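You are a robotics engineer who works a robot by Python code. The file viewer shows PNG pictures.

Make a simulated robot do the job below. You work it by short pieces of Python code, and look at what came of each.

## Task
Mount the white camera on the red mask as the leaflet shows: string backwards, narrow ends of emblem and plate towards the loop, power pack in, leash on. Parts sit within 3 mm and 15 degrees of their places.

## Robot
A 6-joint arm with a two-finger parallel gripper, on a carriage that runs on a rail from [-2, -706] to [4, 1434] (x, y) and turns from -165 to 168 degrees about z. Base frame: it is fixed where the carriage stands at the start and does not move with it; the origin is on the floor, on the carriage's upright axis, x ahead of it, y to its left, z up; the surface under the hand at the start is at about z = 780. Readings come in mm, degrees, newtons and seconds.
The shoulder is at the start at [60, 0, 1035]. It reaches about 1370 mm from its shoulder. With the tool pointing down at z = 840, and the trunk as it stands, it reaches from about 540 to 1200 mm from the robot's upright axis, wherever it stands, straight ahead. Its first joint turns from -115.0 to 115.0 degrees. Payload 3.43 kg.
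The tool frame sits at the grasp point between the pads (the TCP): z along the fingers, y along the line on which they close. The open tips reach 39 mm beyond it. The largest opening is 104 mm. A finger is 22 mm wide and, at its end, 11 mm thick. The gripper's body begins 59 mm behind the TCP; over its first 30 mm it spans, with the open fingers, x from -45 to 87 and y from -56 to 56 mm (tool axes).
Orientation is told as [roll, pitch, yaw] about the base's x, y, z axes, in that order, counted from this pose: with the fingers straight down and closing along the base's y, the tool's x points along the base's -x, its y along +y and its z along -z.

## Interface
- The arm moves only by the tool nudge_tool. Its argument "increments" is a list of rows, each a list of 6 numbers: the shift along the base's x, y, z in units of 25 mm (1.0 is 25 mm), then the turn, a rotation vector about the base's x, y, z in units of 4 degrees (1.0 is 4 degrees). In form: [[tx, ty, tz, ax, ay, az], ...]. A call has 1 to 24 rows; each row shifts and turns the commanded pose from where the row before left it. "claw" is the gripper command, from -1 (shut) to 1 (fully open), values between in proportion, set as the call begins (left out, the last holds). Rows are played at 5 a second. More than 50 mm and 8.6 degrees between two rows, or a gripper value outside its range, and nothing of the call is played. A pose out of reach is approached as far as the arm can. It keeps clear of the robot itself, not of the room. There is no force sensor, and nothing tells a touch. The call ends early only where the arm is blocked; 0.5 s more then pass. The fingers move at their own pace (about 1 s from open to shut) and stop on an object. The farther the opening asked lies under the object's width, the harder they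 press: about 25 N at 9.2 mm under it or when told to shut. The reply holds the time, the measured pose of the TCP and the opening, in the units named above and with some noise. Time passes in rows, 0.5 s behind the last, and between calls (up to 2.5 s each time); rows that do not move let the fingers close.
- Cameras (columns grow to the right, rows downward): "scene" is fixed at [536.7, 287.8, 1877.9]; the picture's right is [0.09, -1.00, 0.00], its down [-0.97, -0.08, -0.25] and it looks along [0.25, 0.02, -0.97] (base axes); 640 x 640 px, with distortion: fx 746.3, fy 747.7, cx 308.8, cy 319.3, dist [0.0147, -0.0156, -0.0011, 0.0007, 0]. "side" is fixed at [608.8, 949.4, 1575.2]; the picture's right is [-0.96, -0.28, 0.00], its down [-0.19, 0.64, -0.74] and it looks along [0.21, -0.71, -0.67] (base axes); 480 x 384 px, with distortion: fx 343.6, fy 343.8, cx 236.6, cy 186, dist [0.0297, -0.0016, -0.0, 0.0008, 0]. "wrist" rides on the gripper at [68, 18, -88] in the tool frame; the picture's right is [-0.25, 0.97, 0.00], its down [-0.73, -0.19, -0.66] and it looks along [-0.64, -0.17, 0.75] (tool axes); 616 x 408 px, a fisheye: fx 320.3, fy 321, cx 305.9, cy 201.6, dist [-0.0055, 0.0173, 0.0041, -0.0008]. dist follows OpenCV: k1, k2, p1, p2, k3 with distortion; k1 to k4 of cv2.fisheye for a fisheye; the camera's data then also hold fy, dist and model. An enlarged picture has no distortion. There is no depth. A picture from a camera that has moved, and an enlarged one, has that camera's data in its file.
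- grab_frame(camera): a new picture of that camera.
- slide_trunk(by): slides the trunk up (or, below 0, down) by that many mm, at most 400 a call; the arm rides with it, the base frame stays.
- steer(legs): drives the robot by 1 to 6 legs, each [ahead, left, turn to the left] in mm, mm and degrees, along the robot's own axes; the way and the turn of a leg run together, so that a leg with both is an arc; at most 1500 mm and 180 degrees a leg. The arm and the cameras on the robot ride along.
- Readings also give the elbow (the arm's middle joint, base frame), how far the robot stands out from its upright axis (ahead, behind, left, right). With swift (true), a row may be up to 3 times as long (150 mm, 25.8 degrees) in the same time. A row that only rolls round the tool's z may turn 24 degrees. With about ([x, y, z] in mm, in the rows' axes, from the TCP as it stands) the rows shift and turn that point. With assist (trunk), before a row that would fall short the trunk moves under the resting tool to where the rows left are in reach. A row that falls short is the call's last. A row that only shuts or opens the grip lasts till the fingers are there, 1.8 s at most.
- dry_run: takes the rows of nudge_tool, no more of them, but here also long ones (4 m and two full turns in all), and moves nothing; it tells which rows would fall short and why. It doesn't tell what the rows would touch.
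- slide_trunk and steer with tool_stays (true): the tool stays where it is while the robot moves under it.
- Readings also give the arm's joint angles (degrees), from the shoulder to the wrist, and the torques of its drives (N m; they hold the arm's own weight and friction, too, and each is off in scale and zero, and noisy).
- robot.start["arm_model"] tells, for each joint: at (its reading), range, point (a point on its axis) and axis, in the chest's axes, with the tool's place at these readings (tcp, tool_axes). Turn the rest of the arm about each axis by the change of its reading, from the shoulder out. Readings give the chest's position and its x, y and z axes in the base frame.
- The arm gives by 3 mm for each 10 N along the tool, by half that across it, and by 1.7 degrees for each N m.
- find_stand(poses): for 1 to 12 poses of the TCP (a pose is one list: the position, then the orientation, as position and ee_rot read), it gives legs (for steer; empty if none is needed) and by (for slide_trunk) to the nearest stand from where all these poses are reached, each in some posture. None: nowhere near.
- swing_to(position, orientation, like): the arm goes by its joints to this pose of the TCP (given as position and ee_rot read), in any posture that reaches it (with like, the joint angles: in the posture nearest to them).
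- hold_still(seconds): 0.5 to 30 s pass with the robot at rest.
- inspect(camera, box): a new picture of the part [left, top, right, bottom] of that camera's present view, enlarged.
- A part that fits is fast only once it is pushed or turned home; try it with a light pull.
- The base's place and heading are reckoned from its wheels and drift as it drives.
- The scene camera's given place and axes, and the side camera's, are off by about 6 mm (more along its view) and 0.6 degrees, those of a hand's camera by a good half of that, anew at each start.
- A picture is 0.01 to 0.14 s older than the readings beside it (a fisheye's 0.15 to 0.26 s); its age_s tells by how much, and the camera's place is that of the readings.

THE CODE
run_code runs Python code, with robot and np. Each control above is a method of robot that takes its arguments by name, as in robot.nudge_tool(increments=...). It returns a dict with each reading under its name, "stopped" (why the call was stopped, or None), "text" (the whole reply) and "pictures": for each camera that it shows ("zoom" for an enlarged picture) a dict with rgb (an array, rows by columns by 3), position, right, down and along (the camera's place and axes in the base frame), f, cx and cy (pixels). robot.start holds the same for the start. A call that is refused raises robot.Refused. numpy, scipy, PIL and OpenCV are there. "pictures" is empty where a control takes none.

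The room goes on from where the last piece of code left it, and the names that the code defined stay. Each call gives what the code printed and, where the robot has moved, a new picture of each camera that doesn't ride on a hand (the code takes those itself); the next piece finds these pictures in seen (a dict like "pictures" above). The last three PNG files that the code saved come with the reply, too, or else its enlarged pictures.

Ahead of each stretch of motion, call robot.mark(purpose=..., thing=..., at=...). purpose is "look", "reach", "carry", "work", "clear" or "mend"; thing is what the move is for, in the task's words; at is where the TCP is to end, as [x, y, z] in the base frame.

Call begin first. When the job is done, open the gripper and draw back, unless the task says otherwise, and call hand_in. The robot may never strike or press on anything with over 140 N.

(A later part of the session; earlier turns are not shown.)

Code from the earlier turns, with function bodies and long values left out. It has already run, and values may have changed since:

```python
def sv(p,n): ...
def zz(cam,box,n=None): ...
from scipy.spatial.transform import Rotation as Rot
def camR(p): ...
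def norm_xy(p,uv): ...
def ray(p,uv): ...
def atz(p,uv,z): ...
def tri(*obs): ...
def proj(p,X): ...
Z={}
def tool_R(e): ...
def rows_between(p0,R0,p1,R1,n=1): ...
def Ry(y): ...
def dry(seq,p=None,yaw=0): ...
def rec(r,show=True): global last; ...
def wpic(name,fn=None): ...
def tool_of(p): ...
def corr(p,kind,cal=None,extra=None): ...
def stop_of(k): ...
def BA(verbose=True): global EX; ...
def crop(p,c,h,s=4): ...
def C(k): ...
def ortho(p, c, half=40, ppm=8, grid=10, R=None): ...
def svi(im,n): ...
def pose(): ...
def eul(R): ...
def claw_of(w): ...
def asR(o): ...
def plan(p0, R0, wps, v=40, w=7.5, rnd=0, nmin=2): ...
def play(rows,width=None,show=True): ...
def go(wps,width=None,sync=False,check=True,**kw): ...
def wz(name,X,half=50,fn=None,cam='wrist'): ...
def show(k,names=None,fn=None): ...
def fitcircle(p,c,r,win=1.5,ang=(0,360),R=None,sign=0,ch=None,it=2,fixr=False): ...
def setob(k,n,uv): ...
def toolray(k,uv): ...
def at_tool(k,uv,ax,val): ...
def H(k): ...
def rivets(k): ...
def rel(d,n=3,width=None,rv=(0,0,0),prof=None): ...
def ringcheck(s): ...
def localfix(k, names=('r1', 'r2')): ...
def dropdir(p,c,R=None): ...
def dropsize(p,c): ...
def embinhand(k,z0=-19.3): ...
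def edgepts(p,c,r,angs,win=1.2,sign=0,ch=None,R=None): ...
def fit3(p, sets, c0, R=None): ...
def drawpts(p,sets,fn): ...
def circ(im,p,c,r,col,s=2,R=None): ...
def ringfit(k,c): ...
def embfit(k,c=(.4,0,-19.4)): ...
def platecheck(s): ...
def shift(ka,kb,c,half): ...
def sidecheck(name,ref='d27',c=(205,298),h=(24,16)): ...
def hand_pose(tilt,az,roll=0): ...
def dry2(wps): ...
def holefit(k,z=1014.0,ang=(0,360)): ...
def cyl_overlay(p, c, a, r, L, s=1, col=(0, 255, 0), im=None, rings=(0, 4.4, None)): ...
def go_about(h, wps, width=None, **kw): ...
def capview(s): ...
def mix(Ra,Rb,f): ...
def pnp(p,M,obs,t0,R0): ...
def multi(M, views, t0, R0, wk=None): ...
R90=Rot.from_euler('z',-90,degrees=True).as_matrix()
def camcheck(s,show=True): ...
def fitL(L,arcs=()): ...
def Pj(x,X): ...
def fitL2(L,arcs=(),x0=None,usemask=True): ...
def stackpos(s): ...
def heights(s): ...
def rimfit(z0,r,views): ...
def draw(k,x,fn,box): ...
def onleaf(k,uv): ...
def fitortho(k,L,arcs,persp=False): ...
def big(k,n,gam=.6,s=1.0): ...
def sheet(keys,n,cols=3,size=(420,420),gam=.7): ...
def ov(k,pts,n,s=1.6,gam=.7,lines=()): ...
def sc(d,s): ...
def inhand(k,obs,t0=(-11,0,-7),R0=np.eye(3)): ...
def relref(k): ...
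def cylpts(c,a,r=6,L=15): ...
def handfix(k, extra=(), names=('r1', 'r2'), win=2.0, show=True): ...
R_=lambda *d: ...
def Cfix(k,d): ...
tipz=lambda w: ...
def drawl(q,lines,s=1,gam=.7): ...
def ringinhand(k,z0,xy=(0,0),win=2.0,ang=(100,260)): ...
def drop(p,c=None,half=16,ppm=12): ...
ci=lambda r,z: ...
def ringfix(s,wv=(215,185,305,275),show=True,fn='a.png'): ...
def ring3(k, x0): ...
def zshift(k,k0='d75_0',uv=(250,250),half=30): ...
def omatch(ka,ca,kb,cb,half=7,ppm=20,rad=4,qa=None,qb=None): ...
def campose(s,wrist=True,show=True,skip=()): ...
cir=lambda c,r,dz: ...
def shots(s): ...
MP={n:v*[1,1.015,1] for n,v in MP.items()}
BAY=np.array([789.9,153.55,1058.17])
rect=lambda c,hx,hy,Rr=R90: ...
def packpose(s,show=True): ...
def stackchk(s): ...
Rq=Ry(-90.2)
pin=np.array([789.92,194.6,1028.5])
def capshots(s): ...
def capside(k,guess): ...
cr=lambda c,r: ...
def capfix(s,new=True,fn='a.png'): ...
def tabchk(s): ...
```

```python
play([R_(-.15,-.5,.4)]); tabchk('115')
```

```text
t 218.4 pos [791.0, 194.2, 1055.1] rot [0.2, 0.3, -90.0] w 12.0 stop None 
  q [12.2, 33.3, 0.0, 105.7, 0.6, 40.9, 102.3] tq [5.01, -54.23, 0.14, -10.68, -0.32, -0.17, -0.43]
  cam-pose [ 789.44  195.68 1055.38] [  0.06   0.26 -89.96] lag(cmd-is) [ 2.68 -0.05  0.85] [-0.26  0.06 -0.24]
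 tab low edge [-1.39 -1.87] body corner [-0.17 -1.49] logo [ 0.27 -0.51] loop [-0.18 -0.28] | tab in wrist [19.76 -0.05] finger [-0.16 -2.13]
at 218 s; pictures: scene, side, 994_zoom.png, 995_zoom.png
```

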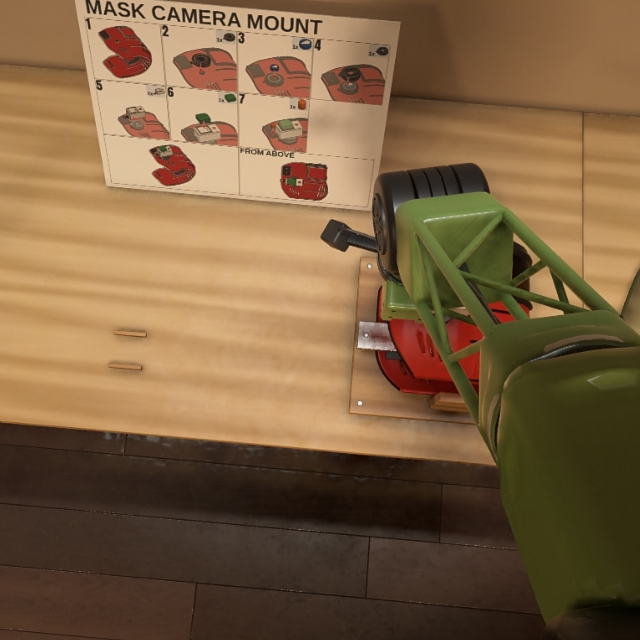

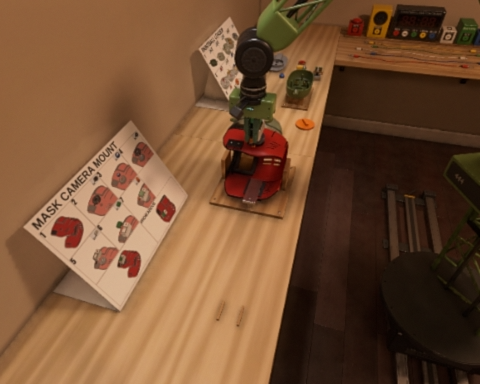

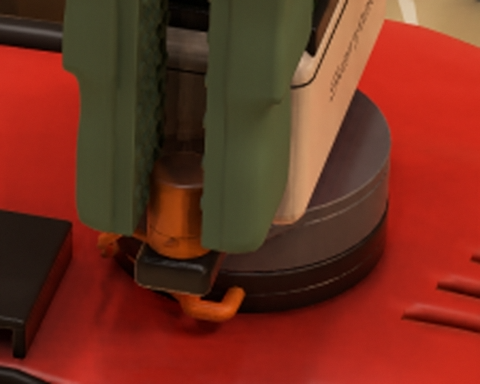

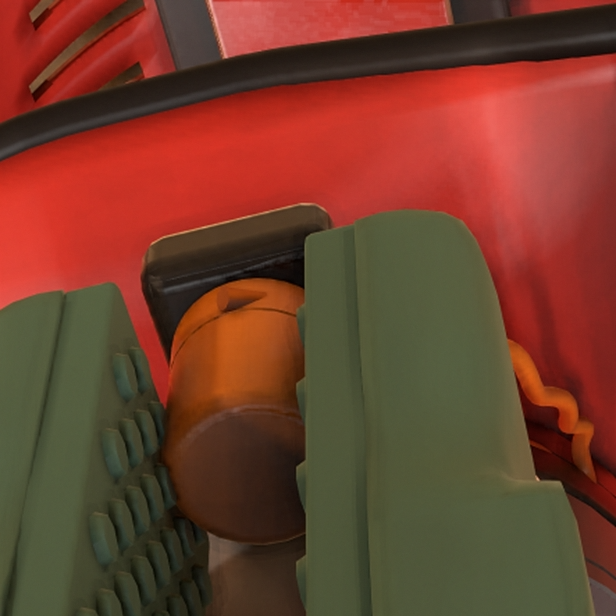

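```python
play([R_(0,.9,0)]); tabchk('116')
print('tab corner in wrist',near('w111','w116',(158,245),22,12)-(158,245),near('w111','w110',(158,245),22,12)-(158,245),near('w111','w112',(158,245),22,12)-(158,245),near('w111','w115',(158,245),22,12)-(158,245))
```

```text
t 218.8 pos [791.0, 194.2, 1055.1] rot [0.1, 0.3, -90.1] w 12.0 stop None 
  q [12.1, 33.3, 0.0, 105.7, 0.5, 40.8, 102.4] tq [3.09, -53.18, 1.23, -11.83, 0.16, -0.08, -0.57]
  cam-pose [ 789.35  195.78 1055.35] [  0.08   0.19 -89.98] lag(cmd-is) [2.77 0.74 0.88] [-0.19  0.08 -0.22]
 tab low edge [-1.11 -1.95] body corner [-0.05 -1.33] logo [ 0.08 -0.39] loop [-0.17 -0.28] | tab in wrist [19.32  0.06] finger [ 0.06 -2.  ]
tab corner in wrist [3.41 4.02] [-1.75 -1.77] [0.35 0.18] [3.52 3.76]
at 219 s; pictures: scene, side, 999_zoom.png, 1000_zoom.png
```

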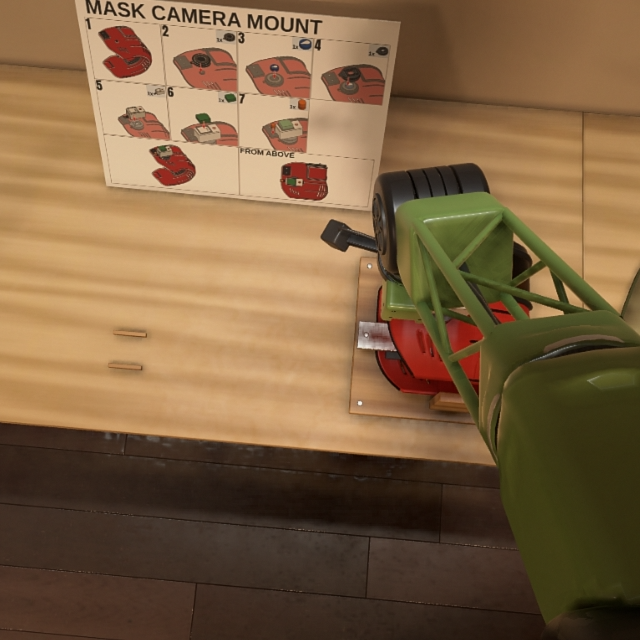

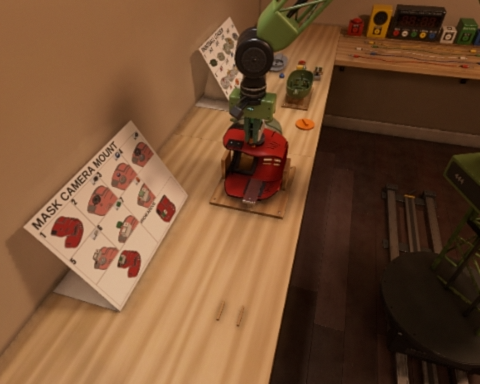

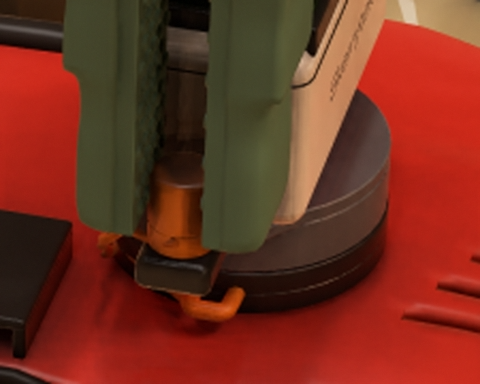

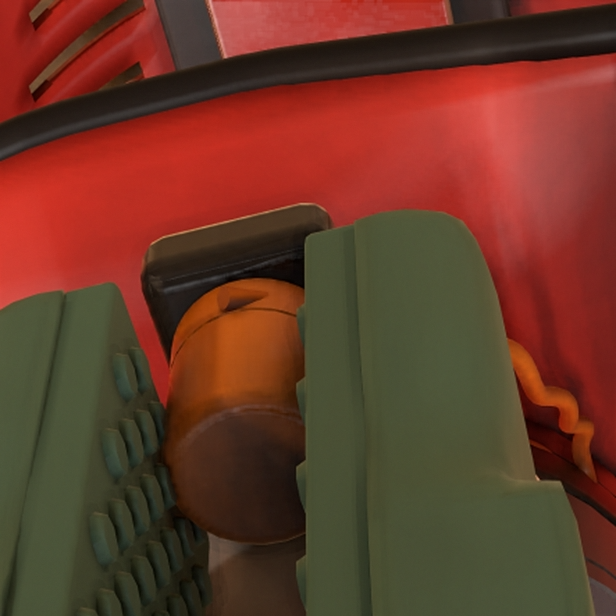

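```python
play([R_(0,.3,-1.5)]); tabchk('117')
```

```text
t 219.2 pos [791.0, 194.3, 1054.9] rot [0.1, 0.3, -90.1] w 12.0 stop None 
  q [12.1, 33.3, 0.0, 105.7, 0.4, 40.8, 102.6] tq [0.98, -51.9, 0.72, -10.12, 0.06, -0.19, -0.48]
  cam-pose [ 788.55  194.78 1055.24] [  0.02   0.12 -89.99] lag(cmd-is) [ 3.56  2.04 -0.52] [-0.12  0.02 -0.21]
 tab low edge [-1.43 -1.83] body corner [-0.03 -1.28] logo [ 0.06 -0.34] loop [-0.22 -0.24] | tab in wrist [20.01 -0.  ] finger [ 0.25 -1.71]
at 219 s; pictures: scene, side, 1004_zoom.png, 1005_zoom.png
```

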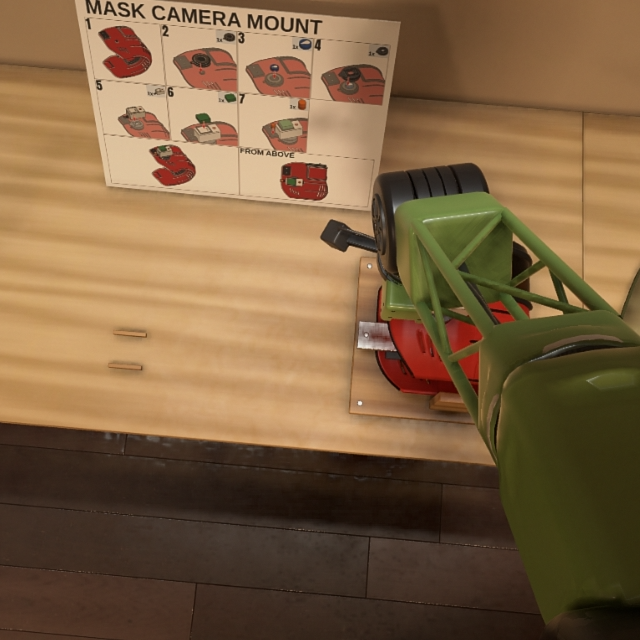

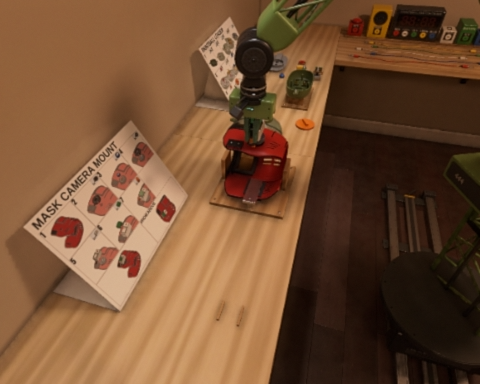

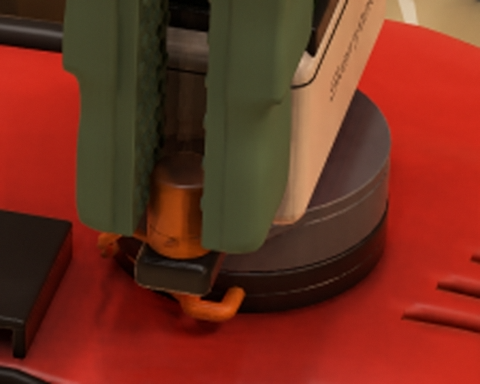

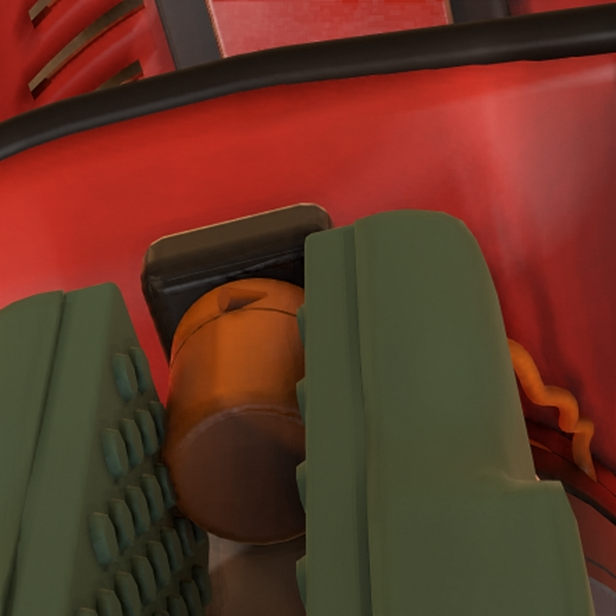

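```python
robot.mark(purpose='clear',thing='leash cap',at=[800,330,1160])
play([R_(0,0,-.5),R_(0,0,0),R_(0,0,0),R_(0,1,7),R_(0,4,13)],width=26)
Z['w118']=zz('wrist',[240,60,400,220]); Z['d118']=zz('side',[244,130,266,148])
print('logo',near('d107','d118',(350,70),18,8)-(350,70),'tab',near('d107','d118',(150,288),12,8)-(150,288),'loop',near('d107','d118',(222,305),10,8)-(222,305))
sheet(['w118','d118'],'a.png',cols=2,size=(700,700))
```

```text
t 220.9 pos [791.3, 199.7, 1072.0] rot [0.2, 0.2, -90.0] w 25.9 stop None 
  q [11.7, 32.4, 0.0, 104.7, 0.2, 42.7, 103.0] tq [2.04, -52.63, 0.92, -11.65, 0.19, -0.07, -0.4]
  cam-pose [ 791.06  200.67 1073.76] [  0.08   0.1  -90.05] lag(cmd-is) [1.05 1.16 0.47] [-0.1   0.08 -0.15]
logo [0.04 0.02] tab [-0.01  0.03] loop [ 0.02 -0.01]
at 221 s; pictures: scene, side, a.png
```

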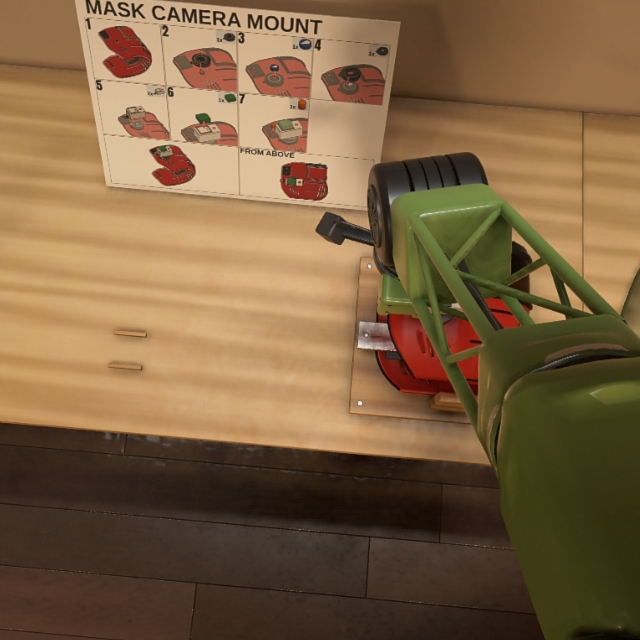

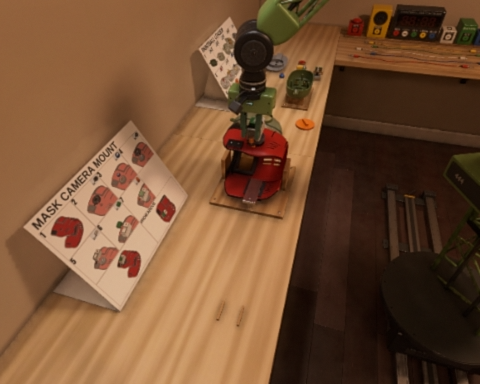

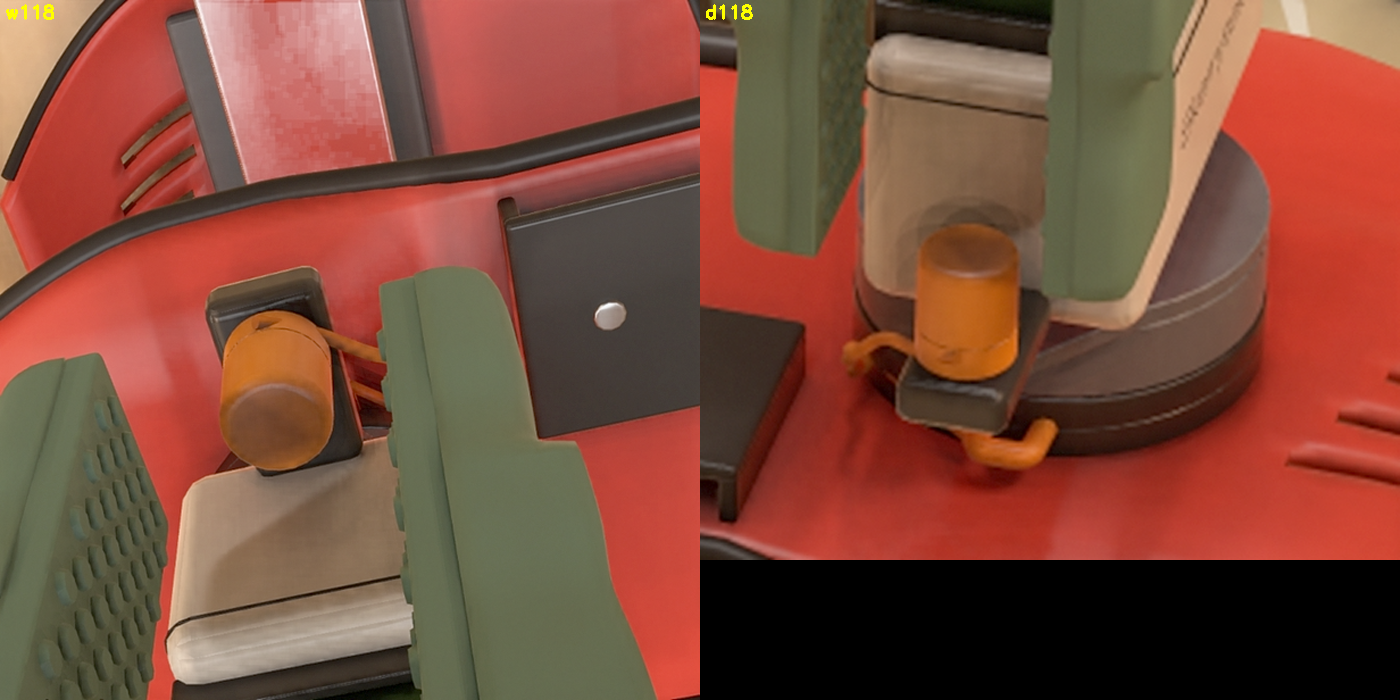

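```python
robot.mark(purpose='clear',thing='mask with camera',at=[850,420,1110])
go([([800,260,1105],Rq),([852,422,1112],Rq)],width=80,v=40,rnd=.6)
r=robot.hold_still(seconds=1.0)
Z['s119']=zz('scene',[385,262,445,322]); Z['d119b']=zz('side',[240,117,272,150]); Z['s119w']=zz('scene',[378,248,488,358]); Z['d119w']=zz('side',[234,112,278,154]); Z['dk119']=zz('side',[244,134,266,152])
print('scene',near('s92','s119',(290,460),20,10)-(290,460),near('s92','s119',(55,400),16,10)-(55,400),'side',near('d92','dk119',(290,140),18,10)-(290,140),near('d92','dk119',(222,248),14,20)-(222,248))
im=(255*(ortho(C('s119w'),[790,155,1058],65,7,0)/255.)**.7).astype(np.uint8); svi(im,'b.png')
sheet(['s119w','d119w','sFA'],'a.png',cols=3,size=(640,640))
```

```text
8 rows
t 223.0 pos [852.1, 420.3, 1112.4] rot [0.1, 0.1, -89.9] w 79.6 stop None 
  q [-1.3, 39.7, 0.0, 83.0, 0.1, 57.2, 116.2] tq [2.38, -60.5, 1.16, -13.24, 0.21, -0.06, -0.4]
  cam-pose [ 850.54  420.68 1112.21] [  0.07   0.06 -89.97] lag(cmd-is) [ 1.46  1.32 -0.21] [-0.06  0.07 -0.23]
scene [-0.22  0.16] [ 0.17 -0.11] side [-0.11  0.  ] [-0.08  0.1 ]
at 224 s; pictures: scene, side, b.png, a.png
```

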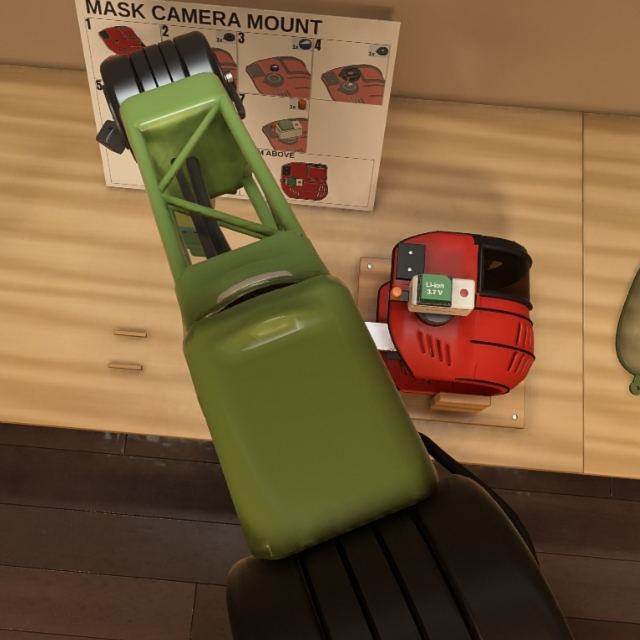

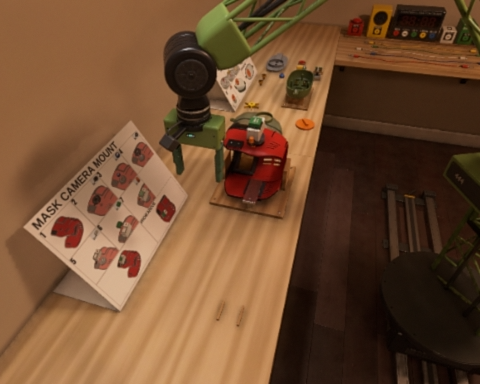

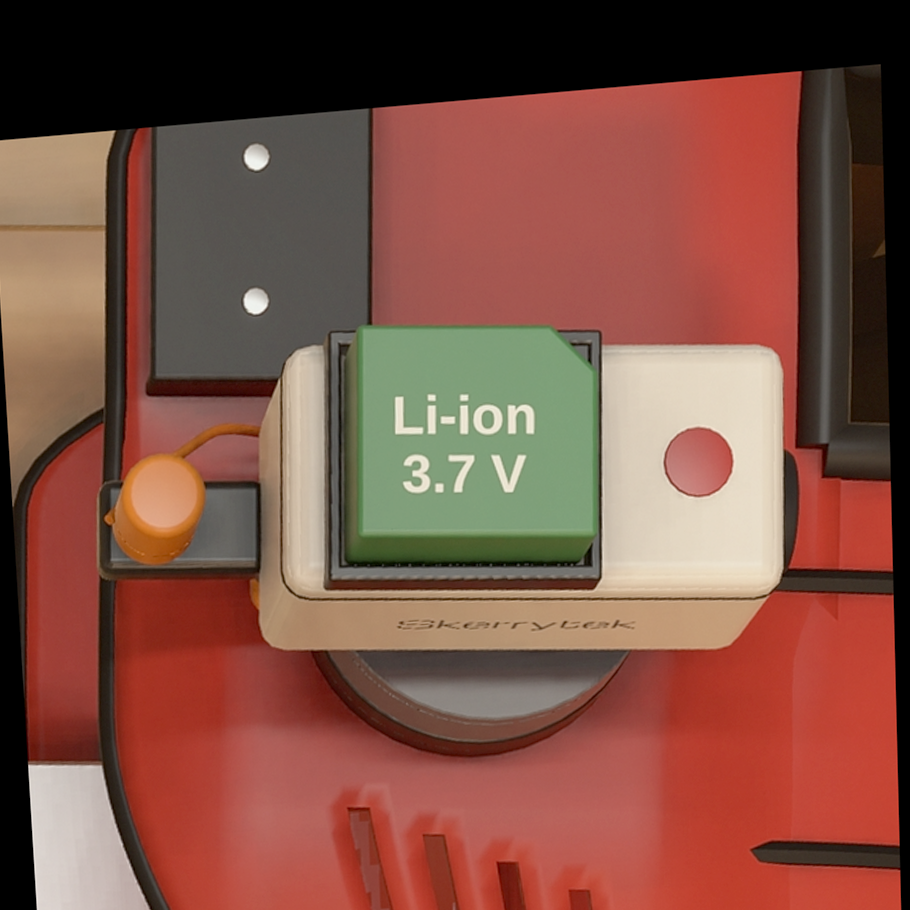

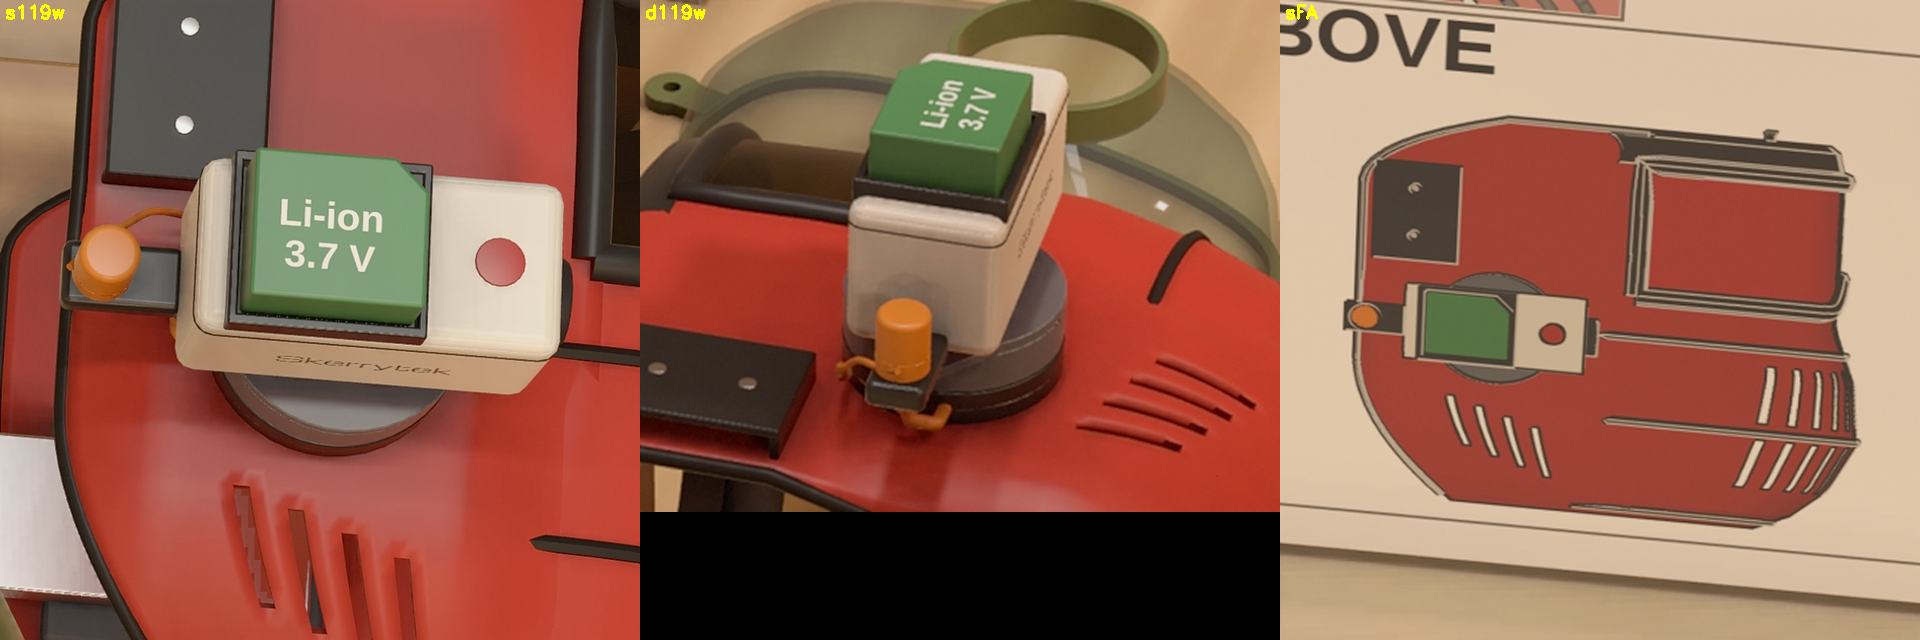

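```python
print('cap top',tri((C('s119w'),(108,254)),(C('d119w'),((904-640)*.75,313*.75))),'pin',pin)
vs=[('s119w',{'C':(256,149),'B':(251,291),'A':(424,301),'Bb':(243,311)},1.5),('d119w',{n:((u-640)*.75,v*.75) for n,(u,v) in {'C':(870,133),'B':(1000,153),'A':(1032,73),'E':(918,61)}.items()},1.5)]
a,b,c,e=multi(MP,vs,[790,153,1070],R90); print('pack top',a,Rot.from_matrix(b@R90.T).as_rotvec(degrees=True),e,'bay',BAY)
print(last['gripper_width'],last['position'])
```

```text
cap top (array([ 789.52,  195.12, 1040.62]), [0.3, 0.3]) pin [ 789.92  194.6  1028.5 ]
pack top [ 790.49  153.76 1069.52] [-0.8  -0.65  1.52] 5.9 bay [ 789.9   153.55 1058.17]
79.6 [852.1, 420.3, 1112.4]
at 224 s; pictures: none, as the robot has not moved
```

Request:
hand_in()

```text
Handed in.
```

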